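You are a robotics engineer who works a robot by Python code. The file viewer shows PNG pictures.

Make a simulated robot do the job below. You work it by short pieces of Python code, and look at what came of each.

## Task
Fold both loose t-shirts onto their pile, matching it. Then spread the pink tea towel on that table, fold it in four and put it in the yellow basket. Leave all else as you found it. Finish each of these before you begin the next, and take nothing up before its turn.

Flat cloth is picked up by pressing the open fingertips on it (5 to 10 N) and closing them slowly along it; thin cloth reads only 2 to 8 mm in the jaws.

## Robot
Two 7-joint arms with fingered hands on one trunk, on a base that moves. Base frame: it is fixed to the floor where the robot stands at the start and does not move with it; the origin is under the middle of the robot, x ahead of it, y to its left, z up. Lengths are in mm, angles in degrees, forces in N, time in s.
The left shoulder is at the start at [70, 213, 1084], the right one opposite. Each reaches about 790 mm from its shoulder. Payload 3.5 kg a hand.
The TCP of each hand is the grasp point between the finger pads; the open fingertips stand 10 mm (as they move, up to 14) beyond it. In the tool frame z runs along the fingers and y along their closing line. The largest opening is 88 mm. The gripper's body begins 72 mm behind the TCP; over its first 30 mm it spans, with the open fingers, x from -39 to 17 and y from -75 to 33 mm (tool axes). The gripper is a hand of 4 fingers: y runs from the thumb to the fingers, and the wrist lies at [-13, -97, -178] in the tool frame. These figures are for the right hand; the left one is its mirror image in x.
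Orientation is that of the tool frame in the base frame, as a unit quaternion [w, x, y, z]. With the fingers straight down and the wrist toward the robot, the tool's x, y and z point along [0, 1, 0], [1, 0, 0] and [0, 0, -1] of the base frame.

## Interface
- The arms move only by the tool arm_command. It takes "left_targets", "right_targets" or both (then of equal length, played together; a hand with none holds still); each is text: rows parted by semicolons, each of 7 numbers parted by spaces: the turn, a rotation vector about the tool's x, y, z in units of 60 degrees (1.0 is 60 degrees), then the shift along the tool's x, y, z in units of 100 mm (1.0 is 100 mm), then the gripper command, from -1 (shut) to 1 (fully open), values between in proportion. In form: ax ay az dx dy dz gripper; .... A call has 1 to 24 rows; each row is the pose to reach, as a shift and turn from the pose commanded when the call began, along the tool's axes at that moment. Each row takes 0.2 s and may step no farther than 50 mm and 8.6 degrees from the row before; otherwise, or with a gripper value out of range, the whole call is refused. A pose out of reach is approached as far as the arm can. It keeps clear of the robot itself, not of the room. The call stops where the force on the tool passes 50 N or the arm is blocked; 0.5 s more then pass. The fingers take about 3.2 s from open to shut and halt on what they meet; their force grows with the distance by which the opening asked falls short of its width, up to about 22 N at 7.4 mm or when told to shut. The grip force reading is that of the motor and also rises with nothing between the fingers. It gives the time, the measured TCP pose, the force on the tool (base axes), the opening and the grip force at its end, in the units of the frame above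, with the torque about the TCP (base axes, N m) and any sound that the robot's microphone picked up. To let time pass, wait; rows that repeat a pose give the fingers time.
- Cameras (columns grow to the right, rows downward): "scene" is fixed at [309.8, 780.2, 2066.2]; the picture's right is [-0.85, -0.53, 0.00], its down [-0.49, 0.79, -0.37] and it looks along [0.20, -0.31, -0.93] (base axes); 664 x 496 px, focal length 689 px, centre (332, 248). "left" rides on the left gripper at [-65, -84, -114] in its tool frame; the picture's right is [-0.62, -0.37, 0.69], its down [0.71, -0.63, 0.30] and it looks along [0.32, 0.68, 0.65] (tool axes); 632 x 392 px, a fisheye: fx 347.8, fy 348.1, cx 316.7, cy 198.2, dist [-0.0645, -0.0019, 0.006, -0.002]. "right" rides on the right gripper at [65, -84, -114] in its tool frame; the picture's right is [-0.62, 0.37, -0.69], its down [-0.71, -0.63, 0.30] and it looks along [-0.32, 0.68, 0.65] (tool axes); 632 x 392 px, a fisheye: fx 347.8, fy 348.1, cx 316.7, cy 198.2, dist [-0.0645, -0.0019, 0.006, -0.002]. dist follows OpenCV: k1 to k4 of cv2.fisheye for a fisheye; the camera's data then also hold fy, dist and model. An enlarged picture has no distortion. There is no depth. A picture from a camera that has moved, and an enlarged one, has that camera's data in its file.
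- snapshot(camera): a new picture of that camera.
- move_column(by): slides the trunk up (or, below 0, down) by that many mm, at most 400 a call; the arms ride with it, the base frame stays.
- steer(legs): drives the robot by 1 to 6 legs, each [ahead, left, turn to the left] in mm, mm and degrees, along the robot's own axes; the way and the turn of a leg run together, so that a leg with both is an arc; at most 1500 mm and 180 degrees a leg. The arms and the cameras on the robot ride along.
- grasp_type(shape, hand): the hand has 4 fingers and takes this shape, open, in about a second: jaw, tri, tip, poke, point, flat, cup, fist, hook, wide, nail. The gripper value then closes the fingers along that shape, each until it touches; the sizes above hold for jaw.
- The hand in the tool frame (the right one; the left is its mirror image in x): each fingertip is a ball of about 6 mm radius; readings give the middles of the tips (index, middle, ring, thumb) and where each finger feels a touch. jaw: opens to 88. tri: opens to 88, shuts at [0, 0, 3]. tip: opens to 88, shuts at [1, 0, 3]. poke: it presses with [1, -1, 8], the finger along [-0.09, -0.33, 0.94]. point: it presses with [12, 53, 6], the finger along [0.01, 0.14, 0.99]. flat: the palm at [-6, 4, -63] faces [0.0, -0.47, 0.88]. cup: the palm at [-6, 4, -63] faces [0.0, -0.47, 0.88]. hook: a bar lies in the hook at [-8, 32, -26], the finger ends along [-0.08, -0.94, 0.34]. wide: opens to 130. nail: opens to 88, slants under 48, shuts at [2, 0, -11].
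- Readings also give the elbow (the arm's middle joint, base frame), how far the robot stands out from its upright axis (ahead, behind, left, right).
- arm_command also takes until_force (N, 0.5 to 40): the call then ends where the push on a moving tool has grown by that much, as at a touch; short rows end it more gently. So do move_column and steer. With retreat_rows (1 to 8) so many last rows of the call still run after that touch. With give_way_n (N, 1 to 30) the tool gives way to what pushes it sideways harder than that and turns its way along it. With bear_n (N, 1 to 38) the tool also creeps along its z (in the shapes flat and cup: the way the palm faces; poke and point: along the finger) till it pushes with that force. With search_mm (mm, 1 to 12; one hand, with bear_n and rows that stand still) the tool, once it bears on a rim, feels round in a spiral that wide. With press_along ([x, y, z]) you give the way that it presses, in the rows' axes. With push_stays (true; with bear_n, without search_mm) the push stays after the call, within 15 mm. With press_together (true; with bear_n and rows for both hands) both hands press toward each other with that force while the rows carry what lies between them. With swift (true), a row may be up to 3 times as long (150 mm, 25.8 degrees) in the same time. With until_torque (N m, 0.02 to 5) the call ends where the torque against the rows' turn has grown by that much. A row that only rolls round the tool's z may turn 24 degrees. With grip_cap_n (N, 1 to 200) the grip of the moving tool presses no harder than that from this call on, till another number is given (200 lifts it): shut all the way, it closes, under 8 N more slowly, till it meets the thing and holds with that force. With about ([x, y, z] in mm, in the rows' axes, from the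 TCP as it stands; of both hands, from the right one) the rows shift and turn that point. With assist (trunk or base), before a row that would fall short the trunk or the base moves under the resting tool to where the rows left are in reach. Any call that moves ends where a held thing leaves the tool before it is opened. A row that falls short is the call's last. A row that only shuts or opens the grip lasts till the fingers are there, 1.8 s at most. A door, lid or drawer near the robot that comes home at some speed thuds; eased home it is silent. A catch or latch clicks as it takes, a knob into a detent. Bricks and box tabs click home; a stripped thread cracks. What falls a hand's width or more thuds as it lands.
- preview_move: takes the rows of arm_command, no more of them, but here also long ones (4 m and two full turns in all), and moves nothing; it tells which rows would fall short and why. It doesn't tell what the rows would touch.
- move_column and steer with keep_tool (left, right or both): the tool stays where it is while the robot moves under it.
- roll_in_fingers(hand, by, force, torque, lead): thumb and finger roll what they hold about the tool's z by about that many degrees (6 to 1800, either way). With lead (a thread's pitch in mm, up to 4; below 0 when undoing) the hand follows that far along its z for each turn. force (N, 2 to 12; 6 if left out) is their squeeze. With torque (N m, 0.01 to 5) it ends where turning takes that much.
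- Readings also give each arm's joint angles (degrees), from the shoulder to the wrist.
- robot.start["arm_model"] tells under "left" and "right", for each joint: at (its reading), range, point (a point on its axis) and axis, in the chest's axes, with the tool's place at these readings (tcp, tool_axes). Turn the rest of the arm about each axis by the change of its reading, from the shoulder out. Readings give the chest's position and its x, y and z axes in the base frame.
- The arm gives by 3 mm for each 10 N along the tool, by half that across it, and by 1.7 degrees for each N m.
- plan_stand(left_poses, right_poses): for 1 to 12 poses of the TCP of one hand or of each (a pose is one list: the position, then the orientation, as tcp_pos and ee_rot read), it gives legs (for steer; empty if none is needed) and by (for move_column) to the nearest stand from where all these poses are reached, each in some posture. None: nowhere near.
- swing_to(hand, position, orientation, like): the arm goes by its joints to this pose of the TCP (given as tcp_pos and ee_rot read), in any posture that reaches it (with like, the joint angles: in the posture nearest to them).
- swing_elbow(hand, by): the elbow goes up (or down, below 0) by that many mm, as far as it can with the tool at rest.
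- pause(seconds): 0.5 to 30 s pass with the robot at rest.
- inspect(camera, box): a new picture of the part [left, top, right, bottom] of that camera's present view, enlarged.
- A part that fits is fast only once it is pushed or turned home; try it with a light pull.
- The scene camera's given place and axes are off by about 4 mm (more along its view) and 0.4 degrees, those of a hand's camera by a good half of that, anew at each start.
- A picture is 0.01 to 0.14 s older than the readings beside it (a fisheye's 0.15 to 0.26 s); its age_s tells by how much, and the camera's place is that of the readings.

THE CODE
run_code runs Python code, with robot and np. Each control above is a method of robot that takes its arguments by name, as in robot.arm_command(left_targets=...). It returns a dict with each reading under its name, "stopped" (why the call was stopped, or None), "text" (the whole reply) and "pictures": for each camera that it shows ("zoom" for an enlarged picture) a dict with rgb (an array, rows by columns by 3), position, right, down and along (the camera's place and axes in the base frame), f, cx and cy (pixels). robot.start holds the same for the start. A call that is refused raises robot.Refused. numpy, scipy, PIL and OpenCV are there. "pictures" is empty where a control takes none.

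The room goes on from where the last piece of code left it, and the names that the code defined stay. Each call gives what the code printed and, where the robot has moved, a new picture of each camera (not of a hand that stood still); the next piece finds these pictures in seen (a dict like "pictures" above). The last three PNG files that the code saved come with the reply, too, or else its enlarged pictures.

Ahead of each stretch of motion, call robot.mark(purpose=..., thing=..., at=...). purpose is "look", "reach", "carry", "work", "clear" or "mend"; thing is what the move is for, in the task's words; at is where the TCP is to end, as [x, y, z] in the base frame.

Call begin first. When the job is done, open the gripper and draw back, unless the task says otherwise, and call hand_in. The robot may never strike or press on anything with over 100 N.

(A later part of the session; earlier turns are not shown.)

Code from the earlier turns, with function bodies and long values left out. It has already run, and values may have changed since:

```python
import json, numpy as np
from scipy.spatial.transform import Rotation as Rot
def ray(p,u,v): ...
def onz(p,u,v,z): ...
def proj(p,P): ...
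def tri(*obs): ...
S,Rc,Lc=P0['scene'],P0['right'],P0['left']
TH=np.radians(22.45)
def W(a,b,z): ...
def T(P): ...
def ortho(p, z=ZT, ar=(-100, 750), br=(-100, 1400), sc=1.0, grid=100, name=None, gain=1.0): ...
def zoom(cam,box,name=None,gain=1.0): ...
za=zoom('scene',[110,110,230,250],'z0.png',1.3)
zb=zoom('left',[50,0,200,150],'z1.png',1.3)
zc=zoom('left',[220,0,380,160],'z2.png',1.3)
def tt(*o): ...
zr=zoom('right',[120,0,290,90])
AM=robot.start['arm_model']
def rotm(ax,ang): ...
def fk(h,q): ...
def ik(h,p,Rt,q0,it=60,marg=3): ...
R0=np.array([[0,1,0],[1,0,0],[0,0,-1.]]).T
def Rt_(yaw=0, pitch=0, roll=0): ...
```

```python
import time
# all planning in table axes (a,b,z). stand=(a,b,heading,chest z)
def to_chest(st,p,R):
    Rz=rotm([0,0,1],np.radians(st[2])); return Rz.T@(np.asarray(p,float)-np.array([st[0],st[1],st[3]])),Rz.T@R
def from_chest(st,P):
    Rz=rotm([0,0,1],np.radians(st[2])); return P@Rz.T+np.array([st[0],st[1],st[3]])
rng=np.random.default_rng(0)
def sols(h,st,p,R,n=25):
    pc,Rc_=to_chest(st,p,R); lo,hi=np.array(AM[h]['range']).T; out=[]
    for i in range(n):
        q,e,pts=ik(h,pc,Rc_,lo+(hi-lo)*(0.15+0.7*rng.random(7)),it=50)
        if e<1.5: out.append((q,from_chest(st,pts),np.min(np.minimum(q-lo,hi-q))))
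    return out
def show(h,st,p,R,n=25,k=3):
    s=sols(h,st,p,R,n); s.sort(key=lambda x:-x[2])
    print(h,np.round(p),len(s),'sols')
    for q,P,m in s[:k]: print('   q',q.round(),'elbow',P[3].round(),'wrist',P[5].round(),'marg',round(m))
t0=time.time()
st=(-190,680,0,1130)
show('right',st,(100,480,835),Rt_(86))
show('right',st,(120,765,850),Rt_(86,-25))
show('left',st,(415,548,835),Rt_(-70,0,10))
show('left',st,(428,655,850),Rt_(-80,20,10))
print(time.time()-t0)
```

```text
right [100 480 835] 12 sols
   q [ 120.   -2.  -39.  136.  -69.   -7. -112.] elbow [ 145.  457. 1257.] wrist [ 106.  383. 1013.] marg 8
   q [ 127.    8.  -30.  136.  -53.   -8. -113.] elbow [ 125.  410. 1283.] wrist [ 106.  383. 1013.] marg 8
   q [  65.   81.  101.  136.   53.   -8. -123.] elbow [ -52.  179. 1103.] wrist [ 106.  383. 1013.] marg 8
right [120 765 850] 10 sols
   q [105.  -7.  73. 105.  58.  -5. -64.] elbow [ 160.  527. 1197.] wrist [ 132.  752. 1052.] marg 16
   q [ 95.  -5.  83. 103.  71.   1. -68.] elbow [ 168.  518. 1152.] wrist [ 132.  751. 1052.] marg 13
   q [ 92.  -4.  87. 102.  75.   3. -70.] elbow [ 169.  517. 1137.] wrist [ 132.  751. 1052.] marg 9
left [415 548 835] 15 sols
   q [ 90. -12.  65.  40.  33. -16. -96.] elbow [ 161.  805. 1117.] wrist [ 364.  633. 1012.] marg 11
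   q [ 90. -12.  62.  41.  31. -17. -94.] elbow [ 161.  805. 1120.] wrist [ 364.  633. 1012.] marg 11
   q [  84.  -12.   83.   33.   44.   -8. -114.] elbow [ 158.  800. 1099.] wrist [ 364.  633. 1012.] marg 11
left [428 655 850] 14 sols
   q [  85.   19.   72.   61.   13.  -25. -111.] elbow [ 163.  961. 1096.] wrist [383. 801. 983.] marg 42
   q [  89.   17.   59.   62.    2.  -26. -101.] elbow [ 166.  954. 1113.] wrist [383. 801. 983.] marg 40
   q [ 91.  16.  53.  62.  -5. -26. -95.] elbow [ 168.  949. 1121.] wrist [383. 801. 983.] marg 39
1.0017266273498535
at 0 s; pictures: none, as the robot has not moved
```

```python
def ikc(h,st,p,R,q0,iters=25,qn=None):
    # IK with null-space pull to mid-range / nominal
    pc,Rc_=to_chest(st,p,R); lo,hi=np.array(AM[h]['range']).T
    q,e,pts=ik(h,pc,Rc_,q0)
    for _ in range(iters):
        x,Rr,pts,axs=fk(h,q); J=np.r_[np.cross(axs,x-pts).T,200*axs.T]
        n=np.linalg.svd(J)[2][-1]
        g=-1/(q-lo+2)**3+1/(hi-q+2)**3
        s=-(g@n)
        step=np.clip(s*2e5,-4,4)
        if abs(step)<0.2: break
        q2,e2,p2=ik(h,pc,Rc_,q+step*n,it=6)
        c=lambda q:np.sum(1/(q-lo+2)**2+1/(hi-q+2)**2)
        if e2>max(e,1)+0.5 or c(q2)>c(q): break
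        q,e=q2,e2
    x,Rr,pts,axs=fk(h,q)
    return q,e,from_chest(st,pts),np.min(np.minimum(q-lo,hi-q))
QN={'left':np.array([70,40,60,80,0,-20,-60.]),'right':np.array([70,40,60,80,0,-20,-60.])}
SC=np.array([3.8,717.7]); sang=-4.25
def SP(s,t,z,C=None,ang=None):
    C=SC if C is None else C; ang=sang if ang is None else ang
    c,s_=np.cos(np.radians(ang)),np.sin(np.radians(ang))
    return np.array([C[0]+s*c-t*s_,C[1]+s*s_+t*c,z])
def test(st,poses,v=False):
    worst=99
    for h,L in poses.items():
        q=QN[h]
        for p,R in L:
            q,e,P,m=ikc(h,st,p,R,q)
            if e>2: m=-e
            worst=min(worst,m)
            if v: print(h,np.round(p),'q',q.round(),'elb',P[3].round(),'wr',P[5].round(),round(m))
    return round(worst)
posesR={'right':[(SP(113,-228,837),Rt_(80)),(SP(113,-87,945),Rt_(80,-10)),(SP(113,35,850),Rt_(80,-25))],
        'left':[(SP(425,-143,837),Rt_(-75,0,5)),(SP(425,-87,875),Rt_(-80,10,5)),(SP(425,-50,848),Rt_(-85,20,5))]}
for z in (1084,1180,1260):
  for a in (-230,-180,-130):
    print(z,a,[(b,hd,test((a,b,hd,z),posesR)) for b in (560,620,680) for hd in (0,15)])
```

```text
1084 -230 [(560, 0, -17), (560, 15, -80), (620, 0, 7), (620, 15, -146), (680, 0, -34), (680, 15, -212)]
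1084 -180 [(560, 0, -23), (560, 15, -57), (620, 0, -20), (620, 15, -84), (680, 0, -11), (680, 15, -121)]
1084 -130 [(560, 0, -52), (560, 15, -89), (620, 0, -53), (620, 15, -81), (680, 0, -41), (680, 15, -74)]
1180 -230 [(560, 0, -13), (560, 15, -206), (620, 0, -24), (620, 15, -174), (680, 0, -52), (680, 15, -184)]
1180 -180 [(560, 0, -12), (560, 15, -76), (620, 0, 6), (620, 15, -205), (680, 0, -2), (680, 15, -148)]
1180 -130 [(560, 0, -17), (560, 15, -44), (620, 0, -15), (620, 15, -196), (680, 0, -34), (680, 15, -150)]
1260 -230 [(560, 0, -249), (560, 15, -218), (620, 0, -103), (620, 15, -252), (680, 0, -145), (680, 15, -329)]
1260 -180 [(560, 0, -10), (560, 15, -102), (620, 0, 8), (620, 15, -130), (680, 0, -47), (680, 15, -250)]
1260 -130 [(560, 0, -10), (560, 15, -4), (620, 0, 6), (620, 15, -63), (680, 0, -13), (680, 15, -145)]
at 0 s; pictures: none, as the robot has not moved
```

```python
t0=time.time()
res=[]
for z in (1084,1200):
  for a in (-240,-190):
    for hd in (-10,-20,-35):
      for b in (620,680,740,800):
        res.append((test((a,b,hd,z),posesR),a,b,hd,z))
res.sort(reverse=True); print(res[:10],time.time()-t0)
test(res[0][1:],posesR,True)
posesR2={'left':[(SP(113,-228,837),Rt_(-80)),(SP(113,-87,945),Rt_(-80,10)),(SP(113,35,850),Rt_(-80,20))],
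        'right':[(SP(425,-143,837),Rt_(75,0,-5)),(SP(425,-87,875),Rt_(75,-10,-5)),(SP(425,-50,848),Rt_(75,-20,-5))]}
res=[]
for z in (1084,1200):
  for a in (-240,-190):
    for hd in (0,15):
      for b in (560,620,680):
        res.append((test((a,b,hd,z),posesR2),a,b,hd,z))
res.sort(reverse=True); print(res[:10],time.time()-t0)
```

```text
[(19, -190, 800, -20, 1084), (12, -190, 800, -20, 1200), (12, -190, 740, -20, 1084), (11, -190, 740, -20, 1200), (11, -240, 680, -10, 1084), (10, -190, 740, -10, 1084), (10, -190, 680, -10, 1200), (10, -240, 740, -20, 1084), (9, -190, 680, -10, 1084), (8, -190, 800, -35, 1084)] 3.018720865249634
right [100. 482. 837.] q [ 128.   54.   34.  116.   30.  -34. -124.] elb [-126.  305. 1181.] wr [  95.  384. 1015.] 28
right [110. 623. 945.] q [129.  37.  68. 125.  44. -29. -89.] elb [ -63.  360. 1234.] wr [ 111.  557. 1137.] 19
right [119. 744. 850.] q [117.  -1.  70. 113.  49. -15. -73.] elb [  60.  516. 1212.] wr [ 129.  730. 1052.] 22
left [417. 544. 837.] q [ 99.  -3.  52.  44.  26. -25. -75.] elb [ 208.  841. 1114.] wr [ 389.  636. 1015.] 20
left [421. 599. 875.] q [104.  18.  58.  68.  18. -18. -83.] elb [ 235.  944. 1139.] wr [ 396.  723. 1034.] 41
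left [424. 636. 848.] q [ 97.  29.  58.  72.   5. -21. -92.] elb [ 240.  999. 1103.] wr [408. 787. 982.] 52
[(17, -240, 560, 15, 1084), (16, -190, 620, 15, 1200), (15, -240, 620, 15, 1200), (14, -190, 560, 15, 1200), (14, -240, 620, 15, 1084), (13, -190, 620, 15, 1084), (10, -190, 680, 0, 1200), (10, -190, 560, 15, 1084), (6, -190, 680, 15, 1200), (4, -190, 620, 0, 1200)] 5.0146164894104
at 0 s; pictures: none, as the robot has not moved
```

```python
def Wp(p): return W(*p)
RTW=rotm([0,0,1],TH)
last=robot.start
def q2R(q): return Rot.from_quat([q[1],q[2],q[3],q[0]]).as_matrix()
def R2q(R):
    x=Rot.from_matrix(R).as_quat(); return [float(x[3]),float(x[0]),float(x[1]),float(x[2])]
def pose(h,r=None):
    r=r or last
    return T(r[h+'_tcp_pos']),RTW.T@q2R(r[h+'_ee_rot'])
def stand(r=None):
    r=r or last; x,y,hd=r['robot x, y, heading']; t=T([x,y,0]); return (t[0],t[1],hd-np.degrees(TH),r['chest position'][2])
def rep(r,hs=('left','right')):
    global last; last=r
    print('t',r['time'],'stopped',r['stopped'],'stand',np.round(stand(r),1))
    for h in hs:
        p,R=pose(h,r); F=RTW.T@np.array(r[h+'_wrist_force'])
        print(' ',h,p.round(1),'y',R[:,1].round(2),'z',R[:,2].round(2),'F',F.round(1),'gap',r[h+'_finger_gap'],'gf',r[h+'_grasp_force'],'q',np.round(r[h+'_joint angles']).astype(int).tolist(),'elb',T(r[h+'_elbow']).round())
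    known=set(robot.start.keys())
    ex={k:v for k,v in r.items() if k not in known}
    if ex: print('  extra',ex)
    return r
robot.mark(purpose='reach',thing='teal t-shirt',at=Wp(SP(113,-228,837)).round().tolist())
r=rep(robot.steer(legs=[[0,340,0]]))
print(r['text'])
```

```text
t 2.9 stopped None stand [-326.2  526.5  -22.  1083.9]
  left [ 145.   835.  1036.8] y [ 0.93 -0.37  0.  ] z [-0.   -0.01 -1.  ] F [-0.1  0.   0.1] gap 87.6 gf 0.0 q [154, 3, -88, 120, -73, -21, -36] elb [ -45.  690. 1347.]
  right [ 199.3  354.9 1072.5] y [ 0.93 -0.37 -0.01] z [-0.01 -0.   -1.  ] F [-0.1  0.2 -0.5] gap 87.7 gf 0.1 q [142, -7, 57, 74, 59, -24, -7] elb [-144.  287. 1304.]
time: 2.9
left_tcp_pos: [318.1, 811.1, 1036.8]
left_ee_rot: [0.003, 0.704, 0.71, -0.002]
left_wrist_force: [-0.1, 0.0, 0.1]
left_ft_torque: [0.0, -0.01, 0.0]
left_finger_gap: 87.6
left_grasp_force: 0.0
left_shape: jaw
left_fingertips: [[-5.4, 49.6, 1.5], [9.3, 49.6, 3.3], [23.3, 50.4, -0.2], [-0.2, -49.6, 0.7]]
left_joint angles: [154.0, 2.8, -88.1, 120.3, -73.2, -21.3, -35.5]
left_elbow: [198.0, 604.7, 1347.1]
right_tcp_pos: [551.7, 388.1, 1072.5]
right_ee_rot: [0.0, 0.703, 0.711, -0.004]
right_wrist_force: [-0.2, 0.1, -0.5]
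right_ft_torque: [0.01, -0.05, -0.01]
right_finger_gap: 87.7
right_grasp_force: 0.1
right_shape: jaw
right_fingertips: [[5.0, 48.6, 2.1], [-9.4, 49.9, 3.5], [-23.0, 50.3, 0.7], [0.9, -49.9, 1.1]]
right_joint angles: [142.3, -6.7, 56.6, 74.4, 59.3, -23.9, -7.3]
right_elbow: [260.0, 194.0, 1303.9]
trunk travel left (down, up): [-647.0, 193.0]
robot x, y, heading: [0.5, 346.0, 0.4]
stands out: [620.0, 260.0, 520.0, 270.0]
chest position: [2.3, 350.3, 1083.9]
chest axes: [[1.0, 0.0046, -0.0026], [-0.0046, 1.0, -0.0025], [0.0026, 0.0025, 1.0]]
at 3 s; pictures: scene, right, left
```

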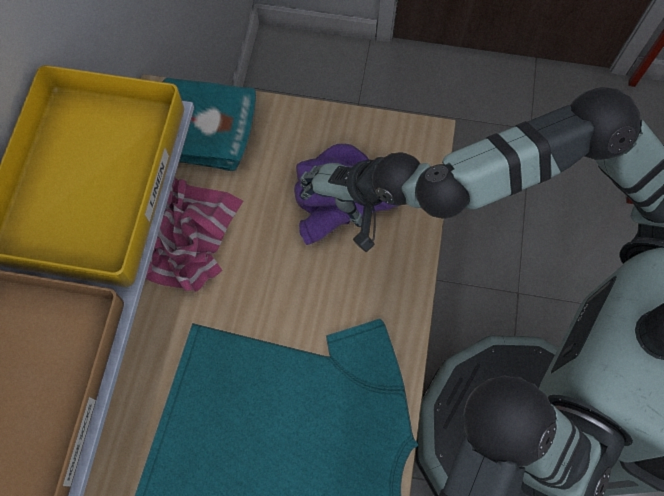

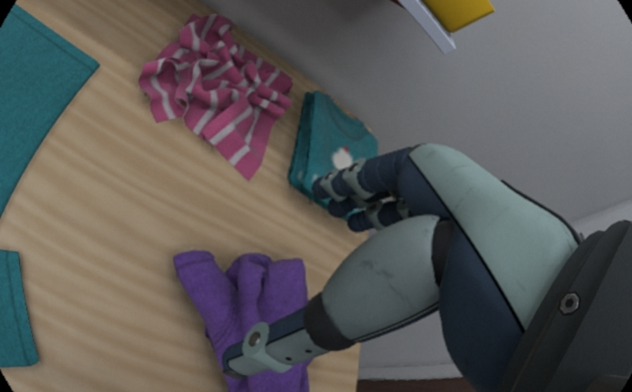

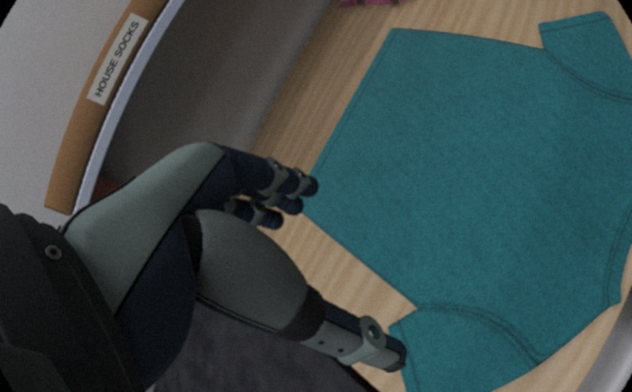

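```python
P1=dict(seen)
for z in (825,900,1000,1100):
    print(z,[(onz(seen['scene'],u,v,z)-np.array([2.3,350.3,0])).round()[:2] for u,v in [(540,385),(555,355),(585,300),(612,275),(625,258)]])
ortho(seen['left'],br=(350,1250),ar=(-100,700),sc=1.3,name='o1.png',gain=1.3)
zoom('left',[130,240,400,392],'z1.png',1.8)
zoom('right',[120,0,400,200],'z2.png',1.3);
```

```text
825 [array([111.,  40.]), array([111., -24.]), array([ 109., -149.]), array([  86., -223.]), array([  79., -268.])]
900 [array([123.,  64.]), array([123.,   3.]), array([ 121., -114.]), array([  99., -183.]), array([  93., -226.])]
1000 [array([139.,  95.]), array([139.,  40.]), array([137., -68.]), array([ 117., -131.]), array([ 111., -170.])]
1100 [array([154., 126.]), array([155.,  77.]), array([153., -21.]), array([135., -78.]), array([ 129., -113.])]
at 3 s; pictures: o1.png, z1.png, z2.png
```

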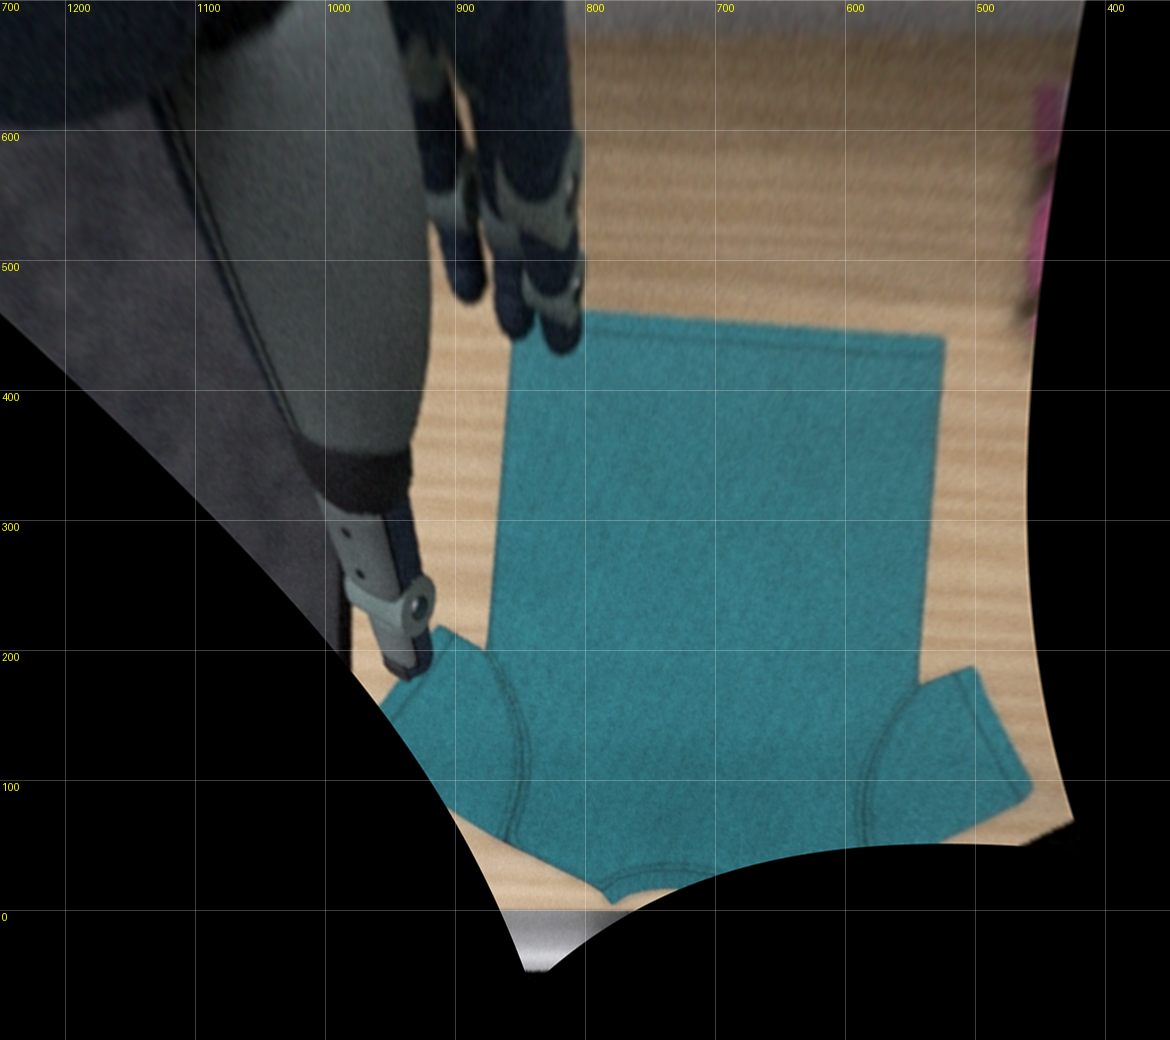

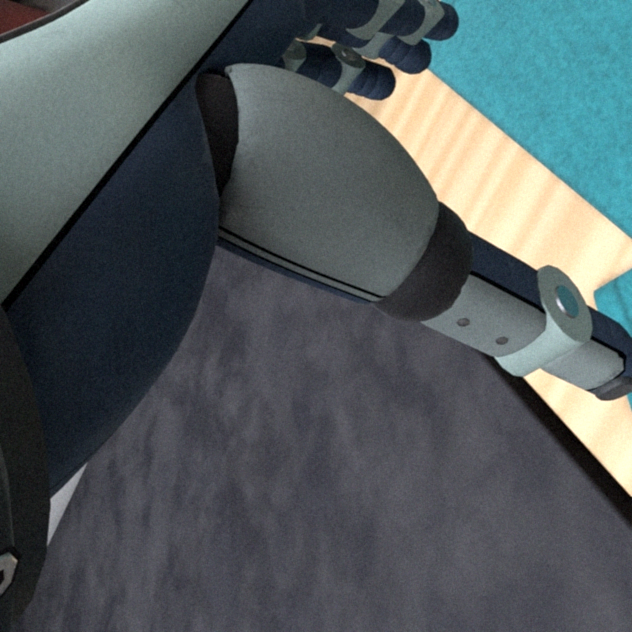

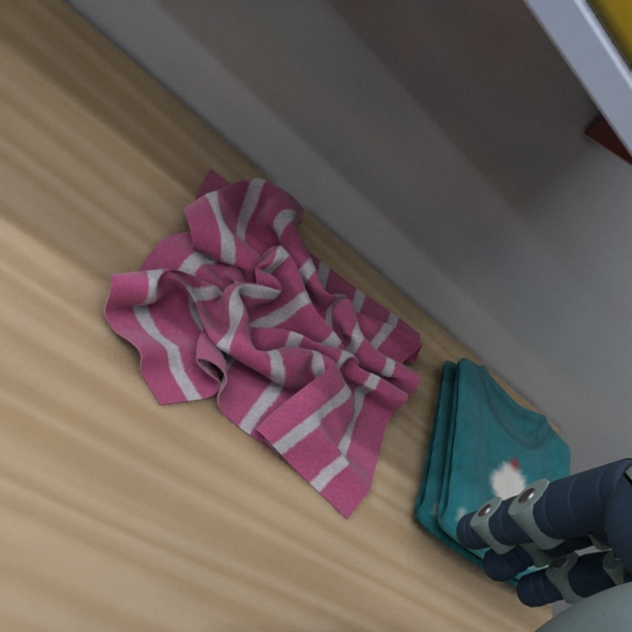

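```python
from scipy.spatial.transform import Slerp
from scipy.interpolate import PchipInterpolator
G={'left':88.,'right':88.}   # commanded gaps
def gcmd(gap): return float(np.clip(gap/44.-1,-1,1))
def dense(wps,step=40,rstep=7.5,gstep=12,nmin=1,ease=True,n=None):
    # wps: {hand:[(p,R,gap),...]} equal length; start pose is prepended
    hs=list(wps); K=len(wps[hs[0]]); L={}
    for h in hs:
        p,R=pose(h); cur=[p,R,G[h]]; L[h]=[tuple(cur)]
        for w in wps[h]:
            w=list(w)+[None]*(3-len(w)); cur=[c if x is None else x for c,x in zip(cur,w)]; cur[0]=np.asarray(cur[0],float); L[h].append(tuple(cur))
    dur=[]
    for k in range(K):
        d=0.3
        for h in hs:
            A,B=L[h][k],L[h][k+1]
            d=max(d,np.linalg.norm(B[0]-A[0])/step,np.degrees(Rot.from_matrix(A[1].T@B[1]).magnitude())/rstep,abs(B[2]-A[2])/gstep)
        dur.append(d)
    tk=np.r_[0,np.cumsum(dur)]; N=n or max(nmin,int(np.ceil(tk[-1])))
    while True:
        u=np.arange(N+1)/N
        if ease and N>=5:
            v=np.minimum(1,np.minimum(np.arange(N)+1,N-np.arange(N))/2.5); u=np.r_[0,np.cumsum(v)]/v.sum()
        ts=np.clip(u*tk[-1],0,tk[-1]); out={}; ok=True
        for h in hs:
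            Ps=np.array([w[0] for w in L[h]])
            if K>1:
                f=PchipInterpolator(tk,Ps); P=f(ts)
            else: P=Ps[0]+(Ps[1]-Ps[0])*(ts/tk[-1])[:,None]
            Rs=Slerp(tk,Rot.from_matrix([w[1] for w in L[h]]))(ts); g=np.interp(ts,tk,[w[2] for w in L[h]])
            if np.linalg.norm(np.diff(P,axis=0),axis=1).max()>min(48,step*1.25) or np.degrees((Rs[:-1].inv()*Rs[1:]).magnitude()).max()>8.2: ok=False
            out[h]=[(P[i],Rs[i].as_matrix(),g[i]) for i in range(1,N+1)]
        if ok: return out
        N+=1
def rows(h,L,base=None):
    p0,R0_=base or pose(h); s=[]
    for p,R,g in L:
        rv=np.degrees(Rot.from_matrix(R0_.T@R).as_rotvec())/60; d=R0_.T@(np.asarray(p)-p0)/100
        s.append(' '.join('%.4f'%x for x in [*rv,*d,gcmd(g)]))
    return '; '.join(s)
def prev(D):
    N=len(next(iter(D.values()))); idx=sorted(set(np.linspace(0,N-1,min(N,24)).round().astype(int)))
    r=robot.preview_move(**{h+'_targets':rows(h,[L[i] for i in idx]) for h,L in D.items()})
    print('preview N',N,':',r['text'][:900]); return r
def play(D,**kw):
    N=len(next(iter(D.values()))); nc=int(np.ceil(N/24)); cuts=np.linspace(0,N,nc+1).round().astype(int)
    for i,j in zip(cuts[:-1],cuts[1:]):
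        r=robot.arm_command(**{h+'_targets':rows(h,L[i:j]) for h,L in D.items()},**kw)
        for h,L in D.items(): G[h]=float(L[j-1][2])
        rep(r,tuple(D))
        if r['stopped']: break
        err=max(np.linalg.norm(pose(h)[0]-L[j-1][0]) for h,L in D.items())
        if err>12 and not kw: print('SHORT by',round(err),r['text'][:400]); break
    return r
def sim(D,st=None,q=None):
    st=st or stand()
    for h,L in D.items():
        qq=np.array(last[h+'_joint angles']) if q is None else q[h]
        for i,(p,R,g) in enumerate(L):
            qq,e,P,m=ikc(h,st,p,R,qq,iters=2)
            if i%4==0 or i==len(L)-1: print(h,i,p.round(),qq.round(),'elb',P[3].round(),'wr',P[5].round(),'e',round(e),'m',round(m))
SC=np.array([3.5,720.5])
sh=np.array([-326+205,526-790,0])
D=dense({'right':[(np.array([100,482,990])+sh,Rt_(80),36)],'left':[(np.array([340,580,980])+sh,Rt_(-75,0,5),36)]})
r=prev(D); print(r.keys()); sim(D)
```

```text
preview N 15 : every row is in reach
left fingertips at the last pose, as now bent (base frame): [[610.0, 316.0, 979.0], [621.0, 324.0, 979.0], [632.0, 332.0, 984.0], [553.0, 398.0, 981.0]]
right fingertips at the last pose, as now bent (base frame): [[384.0, 223.0, 988.0], [397.0, 226.0, 987.0], [411.0, 229.0, 990.0], [410.0, 127.0, 989.0]]
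dict_keys(['stopped', 'text', 'every row is in reach', 'left fingertips at the last pose, as now bent (base frame)', 'right fingertips at the last pose, as now bent (base frame)', 'pictures'])
right 0 [ 193.  351. 1070.] [142.  -5.  57.  76.  58. -23.  -9.] elb [-147.  276. 1303.] wr [  98.  371. 1248.] e 0 m 18
right 4 [ 130.  312. 1047.] [140.  21.  61. 101.  47. -16. -34.] elb [-198.  154. 1295.] wr [  38.  283. 1225.] e 0 m 30
right 8 [  64.  271. 1022.] [137.  41.  62. 110.  42. -26. -68.] elb [-248.   76. 1249.] wr [-1.00e+00  1.99e+02  1.20e+03] e 0 m 33
right 12 [ -1. 230. 997.] [ 136.   50.   58.  110.   45.  -46. -105.] elb [-282.   48. 1223.] wr [ -21.  135. 1175.] e 0 m 34
right 14 [-21. 218. 990.] [ 138.   51.   55.  110.   47.  -52. -116.] elb [-287.   47. 1223.] wr [ -25.  120. 1168.] e 0 m 32
left 0 [ 147.  820. 1035.] [157.   2. -82. 121. -68. -21. -36.] elb [ -59.  690. 1353.] wr [  63.  870. 1213.] e 0 m 13
left 4 [ 168.  672. 1019.] [157. -11. -59. 127. -62. -14. -33.] elb [ -80.  617. 1350.] wr [  96.  740. 1196.] e 0 m 12
left 8 [ 190.  517. 1002.] [160. -11. -23. 118. -43. -10. -26.] elb [ -87.  610. 1350.] wr [ 136.  600. 1179.] e 0 m 10
left 12 [212. 362. 985.] [147.  -5.   7.  93. -21. -19. -28.] elb [ -23.  602. 1314.] wr [ 178.  454. 1163.] e 0 m 18
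left 14 [219. 316. 980.] [139.  -2.  18.  83. -11. -25. -35.] elb [   5.  597. 1289.] wr [ 191.  409. 1159.] e 0 m 21
at 3 s; pictures: scene
```

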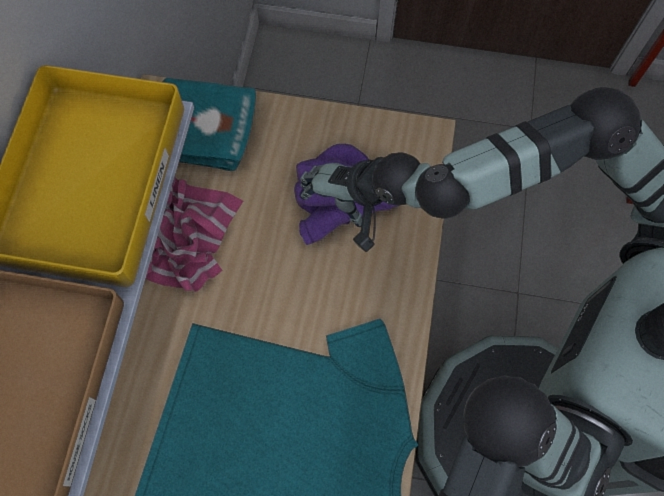

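```python
r=play(D)
print(r['left_fingertips'],r['right_fingertips'])
```

```text
t 7.1 stopped None stand [-326.1  526.6  -22.  1083.8]
  right [-22.2 216.5 989.7] y [0.17 0.98 0.  ] z [ 0.  0. -1.] F [ 0.4 -0.3  0. ] gap 35.9 gf 0.1 q [149, 47, 37, 112, 31, -54, -110] elb [-299.   67. 1255.]
  left [218.3 313.  981.1] y [ 0.26 -0.97 -0.  ] z [ 0.09  0.03 -1.  ] F [ 0.   0.1 -0.1] gap 37.1 gf 0.1 q [142, -12, 4, 83, -28, -22, -23] elb [ -19.  564. 1291.]
  extra {"left joints allow a turn about the tool's z of": [50.0, -10.0], "right joints allow a turn about the tool's z of": [310.0, -100.0]}
[[-4.8, 23.4, 3.6], [9.0, 24.6, 2.8], [23.2, 24.8, -0.1], [-0.4, -25.4, 2.0]] [[4.5, 23.3, 3.8], [-9.3, 24.1, 2.8], [-22.8, 23.6, 0.0], [-0.1, -23.8, 1.8]]
at 7 s; pictures: scene, right, left
```

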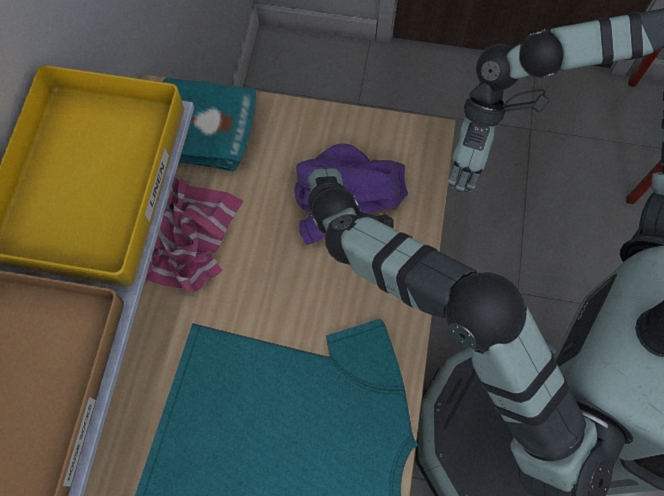

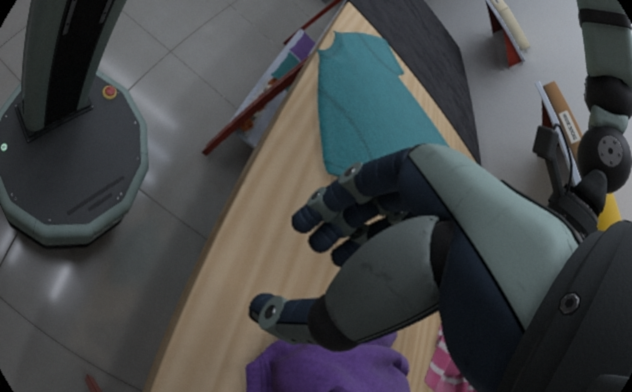

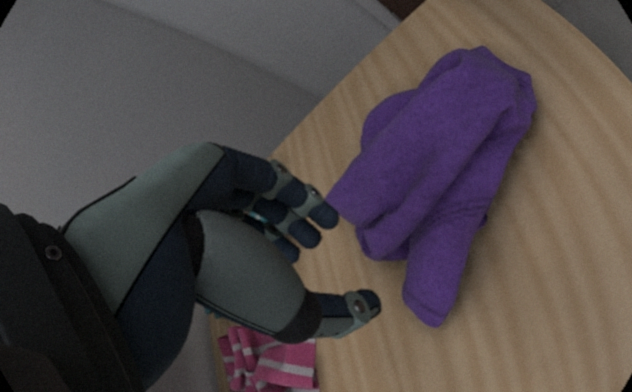

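```python
P2=dict(seen)
ze=zoom('right',[180,0,400,190],'z0.png',1.6)
for uv in [(205,152),(88,376),(215,148),(240,130)]: print(uv,T(onz(seen['right'],*uv,0)).round())
print(T(onz(seen['right'],345,2,825)).round(),T(onz(seen['right'],420,0,825)).round())
ortho(seen['right'],z=0,ar=(-800,500),br=(-100,1700),sc=0.6,name='o1.png',gain=1.5)
zl=zoom('left',[320,30,560,340],'z1.png',1.5)
```

```text
(205, 152) [ 68. 977.   0.]
(88, 376) [70. 24.  0.]
(215, 148) [  93. 1026.    0.]
(240, 130) [ 142. 1193.    0.]
[-17. 953. 825.] [ 296. 1918.  825.]
at 7 s; pictures: z0.png, o1.png, z1.png
```

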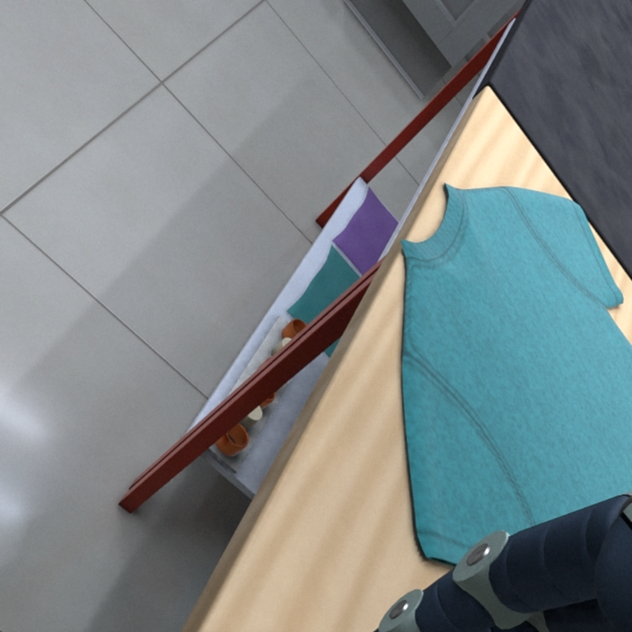

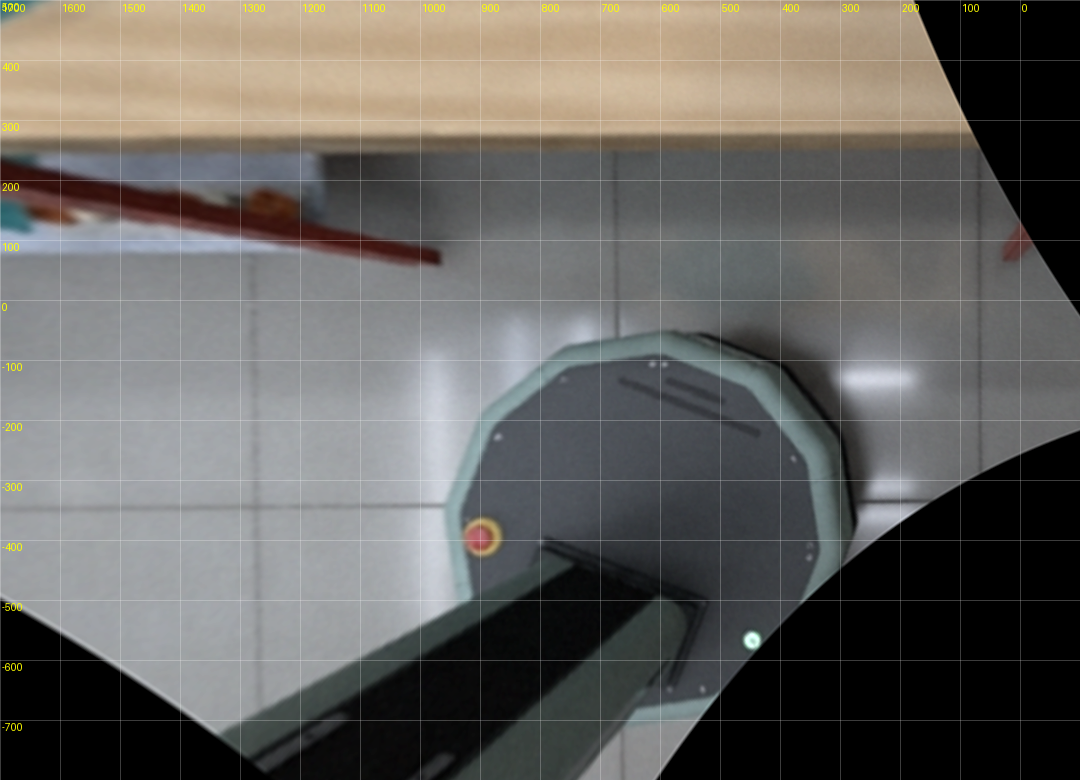

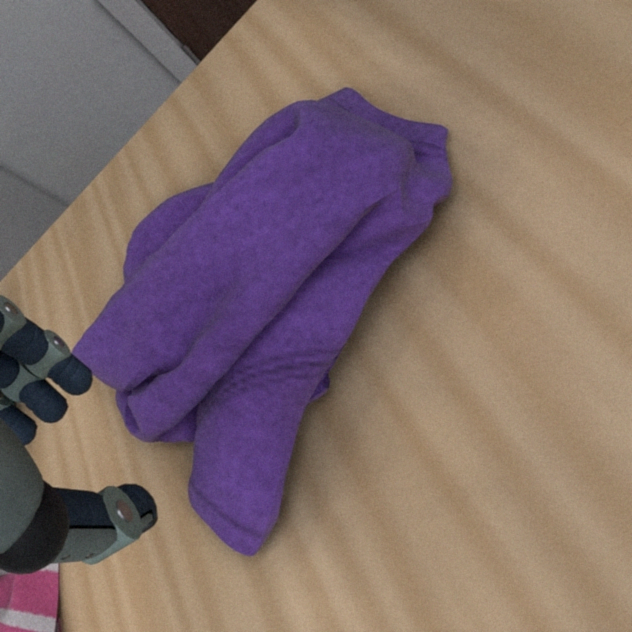

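```python
def drive(a,b,hd=None,**kw):
    st=stand(); d=rotm([0,0,1],-np.radians(st[2]))@np.array([a-st[0],b-st[1],0]); dh=0 if hd is None else hd-st[2]
    # a leg with a turn is an arc: solve the body-frame way that ends at the target
    th=np.radians(dh)
    if abs(th)>1e-3:
        V=np.array([[np.sin(th),-(1-np.cos(th))],[1-np.cos(th),np.sin(th)]])/th; d[:2]=np.linalg.solve(V,d[:2])
    return rep(robot.steer(legs=[[float(d[0]),float(d[1]),float(dh)]],**kw))
r=drive(-207,785)
ortho(seen['right'],br=(380,1000),ar=(-50,520),sc=1.6,name='o1.png',gain=1.3)
ortho(seen['left'],br=(200,800),ar=(0,680),sc=1.4,name='o2.png',gain=1.3)
```

```text
t 9.2 stopped None stand [-205.7  787.3  -22.4 1083.6]
  left [337.1 566.4 981. ] y [ 0.25 -0.97 -0.  ] z [ 0.09  0.03 -1.  ] F [-0.3 -0.1  0. ] gap 37.1 gf 0.1 q [142, -12, 4, 83, -28, -22, -23] elb [ 102.  820. 1291.]
  right [ 96.3 471.  989.5] y [0.18 0.98 0.01] z [ 0.    0.01 -1.  ] F [ 0.1 -0.2 -0.4] gap 35.9 gf 0.0 q [149, 47, 37, 112, 31, -54, -110] elb [-180.  324. 1255.]
at 9 s; pictures: scene, right, left, o1.png, o2.png
```

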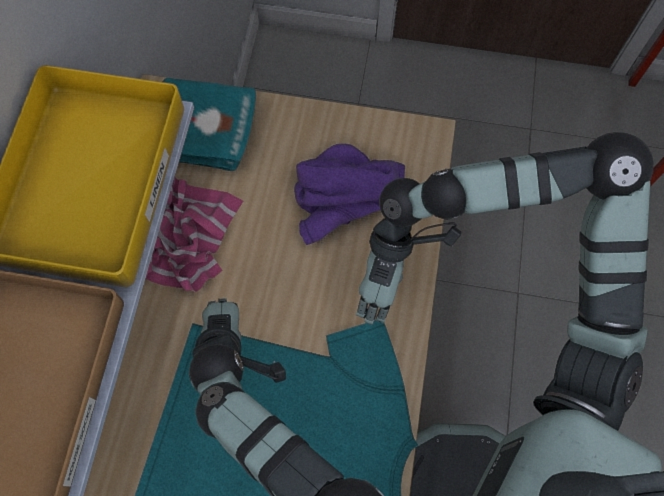

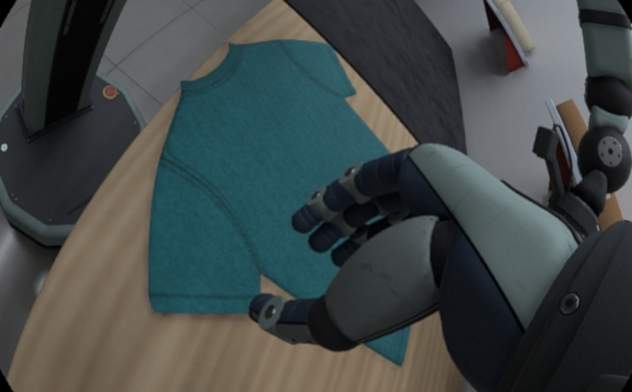

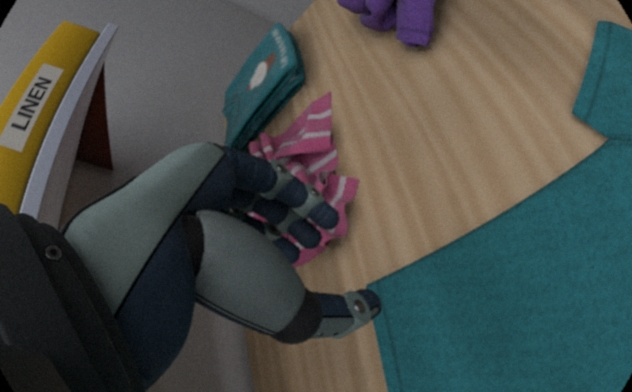

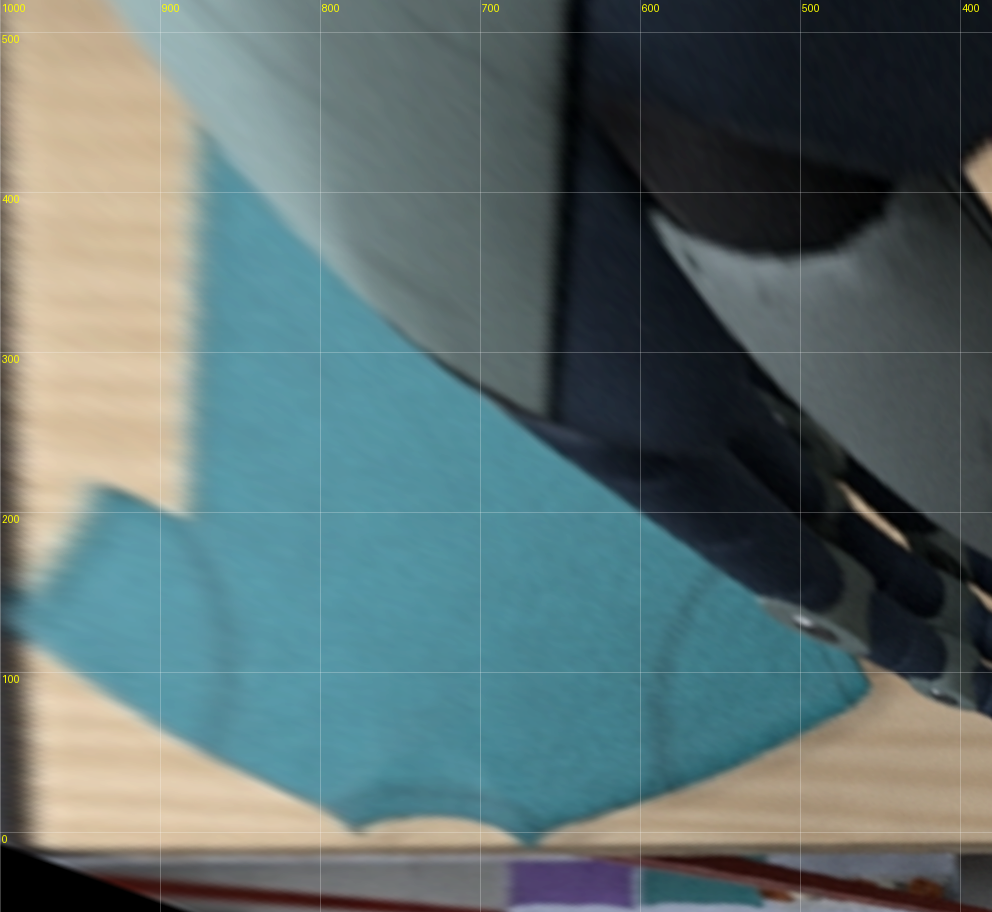

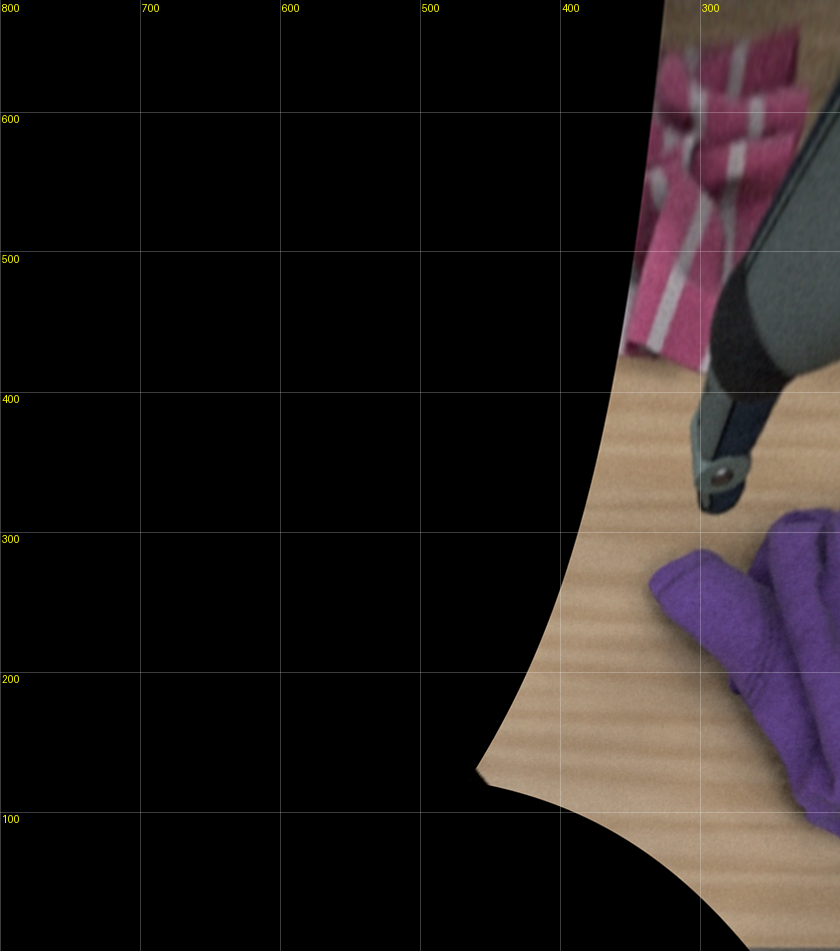

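```python
def snap(c): return robot.snapshot(camera=c)['pictures'][c]
P3=dict(seen)
print('sleeve corner',T(onz(seen['right'],151,311,828)).round(),T(onz(seen['left'],598,21,828)).round(), tt((seen['right'],151,311),(seen['left'],598,21)))
print('hem corner',T(onz(seen['right'],402,365,828)).round(),T(onz(seen['left'],367,285,828)).round(), tt((seen['right'],402,365),(seen['left'],367,285)))
ortho(seen['right'],z=827,br=(400,1000),ar=(-50,520),sc=1.6,name='o1.png',gain=1.3,grid=50)
ortho(seen['left'],z=827,br=(350,750),ar=(0,550),sc=1.6,name='o2.png',gain=1.3,grid=50)
```

```text
sleeve corner [ 87. 447. 828.] [ 98. 457. 828.] (array([ 90., 448., 815.]), [0.4, 0.4])
hem corner [436. 522. 828.] [439. 522. 828.] (array([439., 522., 827.]), [0.7, 0.7])
at 9 s; pictures: o1.png, o2.png
```

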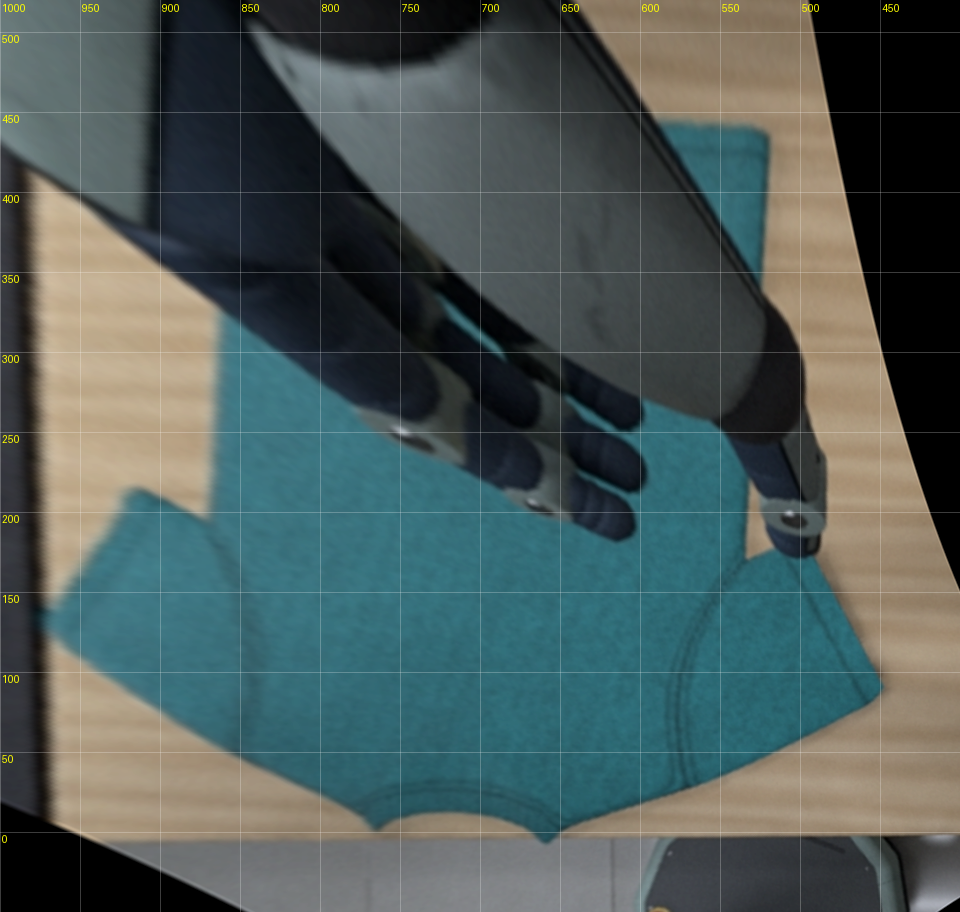

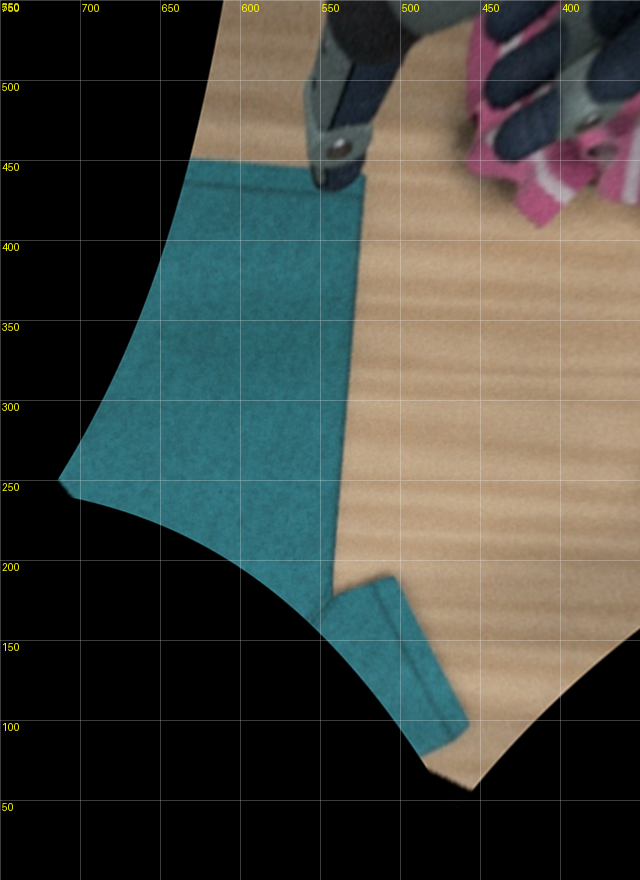

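```python
RR=Rt_(80,2); RL=Rt_(-80,2,2)
pr=np.array([98,481,844.]); pl=np.array([412,550,844.])
D=dense({'right':[(pr+[0,0,30],RR,36),(pr,RR,36)],'left':[(pl+[-8,0,30],RL,36),(pl,RL,36)]},step=32)
r=prev(D); sim(D)
```

```text
preview N 6 : every row is in reach
left fingertips at the last pose, as now bent (base frame): [[682.0, 629.0, 842.0], [693.0, 637.0, 843.0], [705.0, 645.0, 846.0], [660.0, 673.0, 842.0]]
right fingertips at the last pose, as now bent (base frame): [[399.0, 490.0, 841.0], [413.0, 493.0, 842.0], [427.0, 496.0, 845.0], [415.0, 444.0, 842.0]]
right 0 [ 97. 473. 977.] [ 145.   48.   40.  111.   33.  -53. -113.] elb [-175.  318. 1243.] wr [  91.  374. 1154.] e 0 m 25
right 4 [ 98. 481. 858.] [ 126.   49.   39.  113.   28.  -38. -121.] elb [-138.  300. 1188.] wr [  93.  377. 1032.] e 0 m 31
right 5 [ 98. 481. 844.] [ 124.   49.   39.  112.   27.  -37. -122.] elb [-134.  299. 1182.] wr [  92.  377. 1018.] e 0 m 32
left 0 [347. 563. 970.] [137.  -9.   8.  78. -23. -24. -27.] elb [ 121.  826. 1276.] wr [ 321.  656. 1149.] e 0 m 14
left 4 [409. 550. 858.] [108.  -0.  22.  52. -10. -32. -48.] elb [ 199.  836. 1151.] wr [ 397.  653. 1033.] e 0 m 23
left 5 [412. 550. 844.] [105.   0.  25.  50.  -8. -32. -51.] elb [ 202.  836. 1138.] wr [ 400.  653. 1019.] e 0 m 23
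at 9 s; pictures: scene
```

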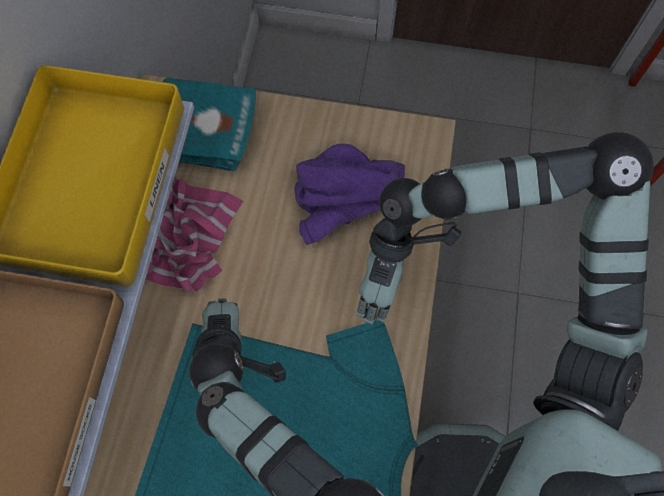

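```python
r=play(D)
zoom('right',[190,170,400,380],'z0.png',1.4); zoom('left',[240,170,450,380],'z1.png',1.4);
```

```text
t 11.6 stopped None stand [-207.   784.3  -22.3 1083.9]
  right [ 97.9 482.3 845.5] y [0.17 0.98 0.03] z [ 0.    0.03 -1.  ] F [ 0.1 -0.1 -0.1] gap 35.9 gf 0.1 q [128, 46, 32, 114, 21, -36, -119] elb [-130.  306. 1198.]
  left [412.1 552.5 845.5] y [ 0.18 -0.98  0.04] z [ 0.04 -0.03 -1.  ] F [ 0.4 -0.2  0.2] gap 37.1 gf 0.2 q [108, -6, 3, 51, -30, -26, -30] elb [ 194.  817. 1149.]
  extra {"left joints allow a turn about the tool's z of": [20.0, -60.0], "right joints allow a turn about the tool's z of": [310.0, -90.0]}
at 12 s; pictures: scene, right, left, z0.png, z1.png
```

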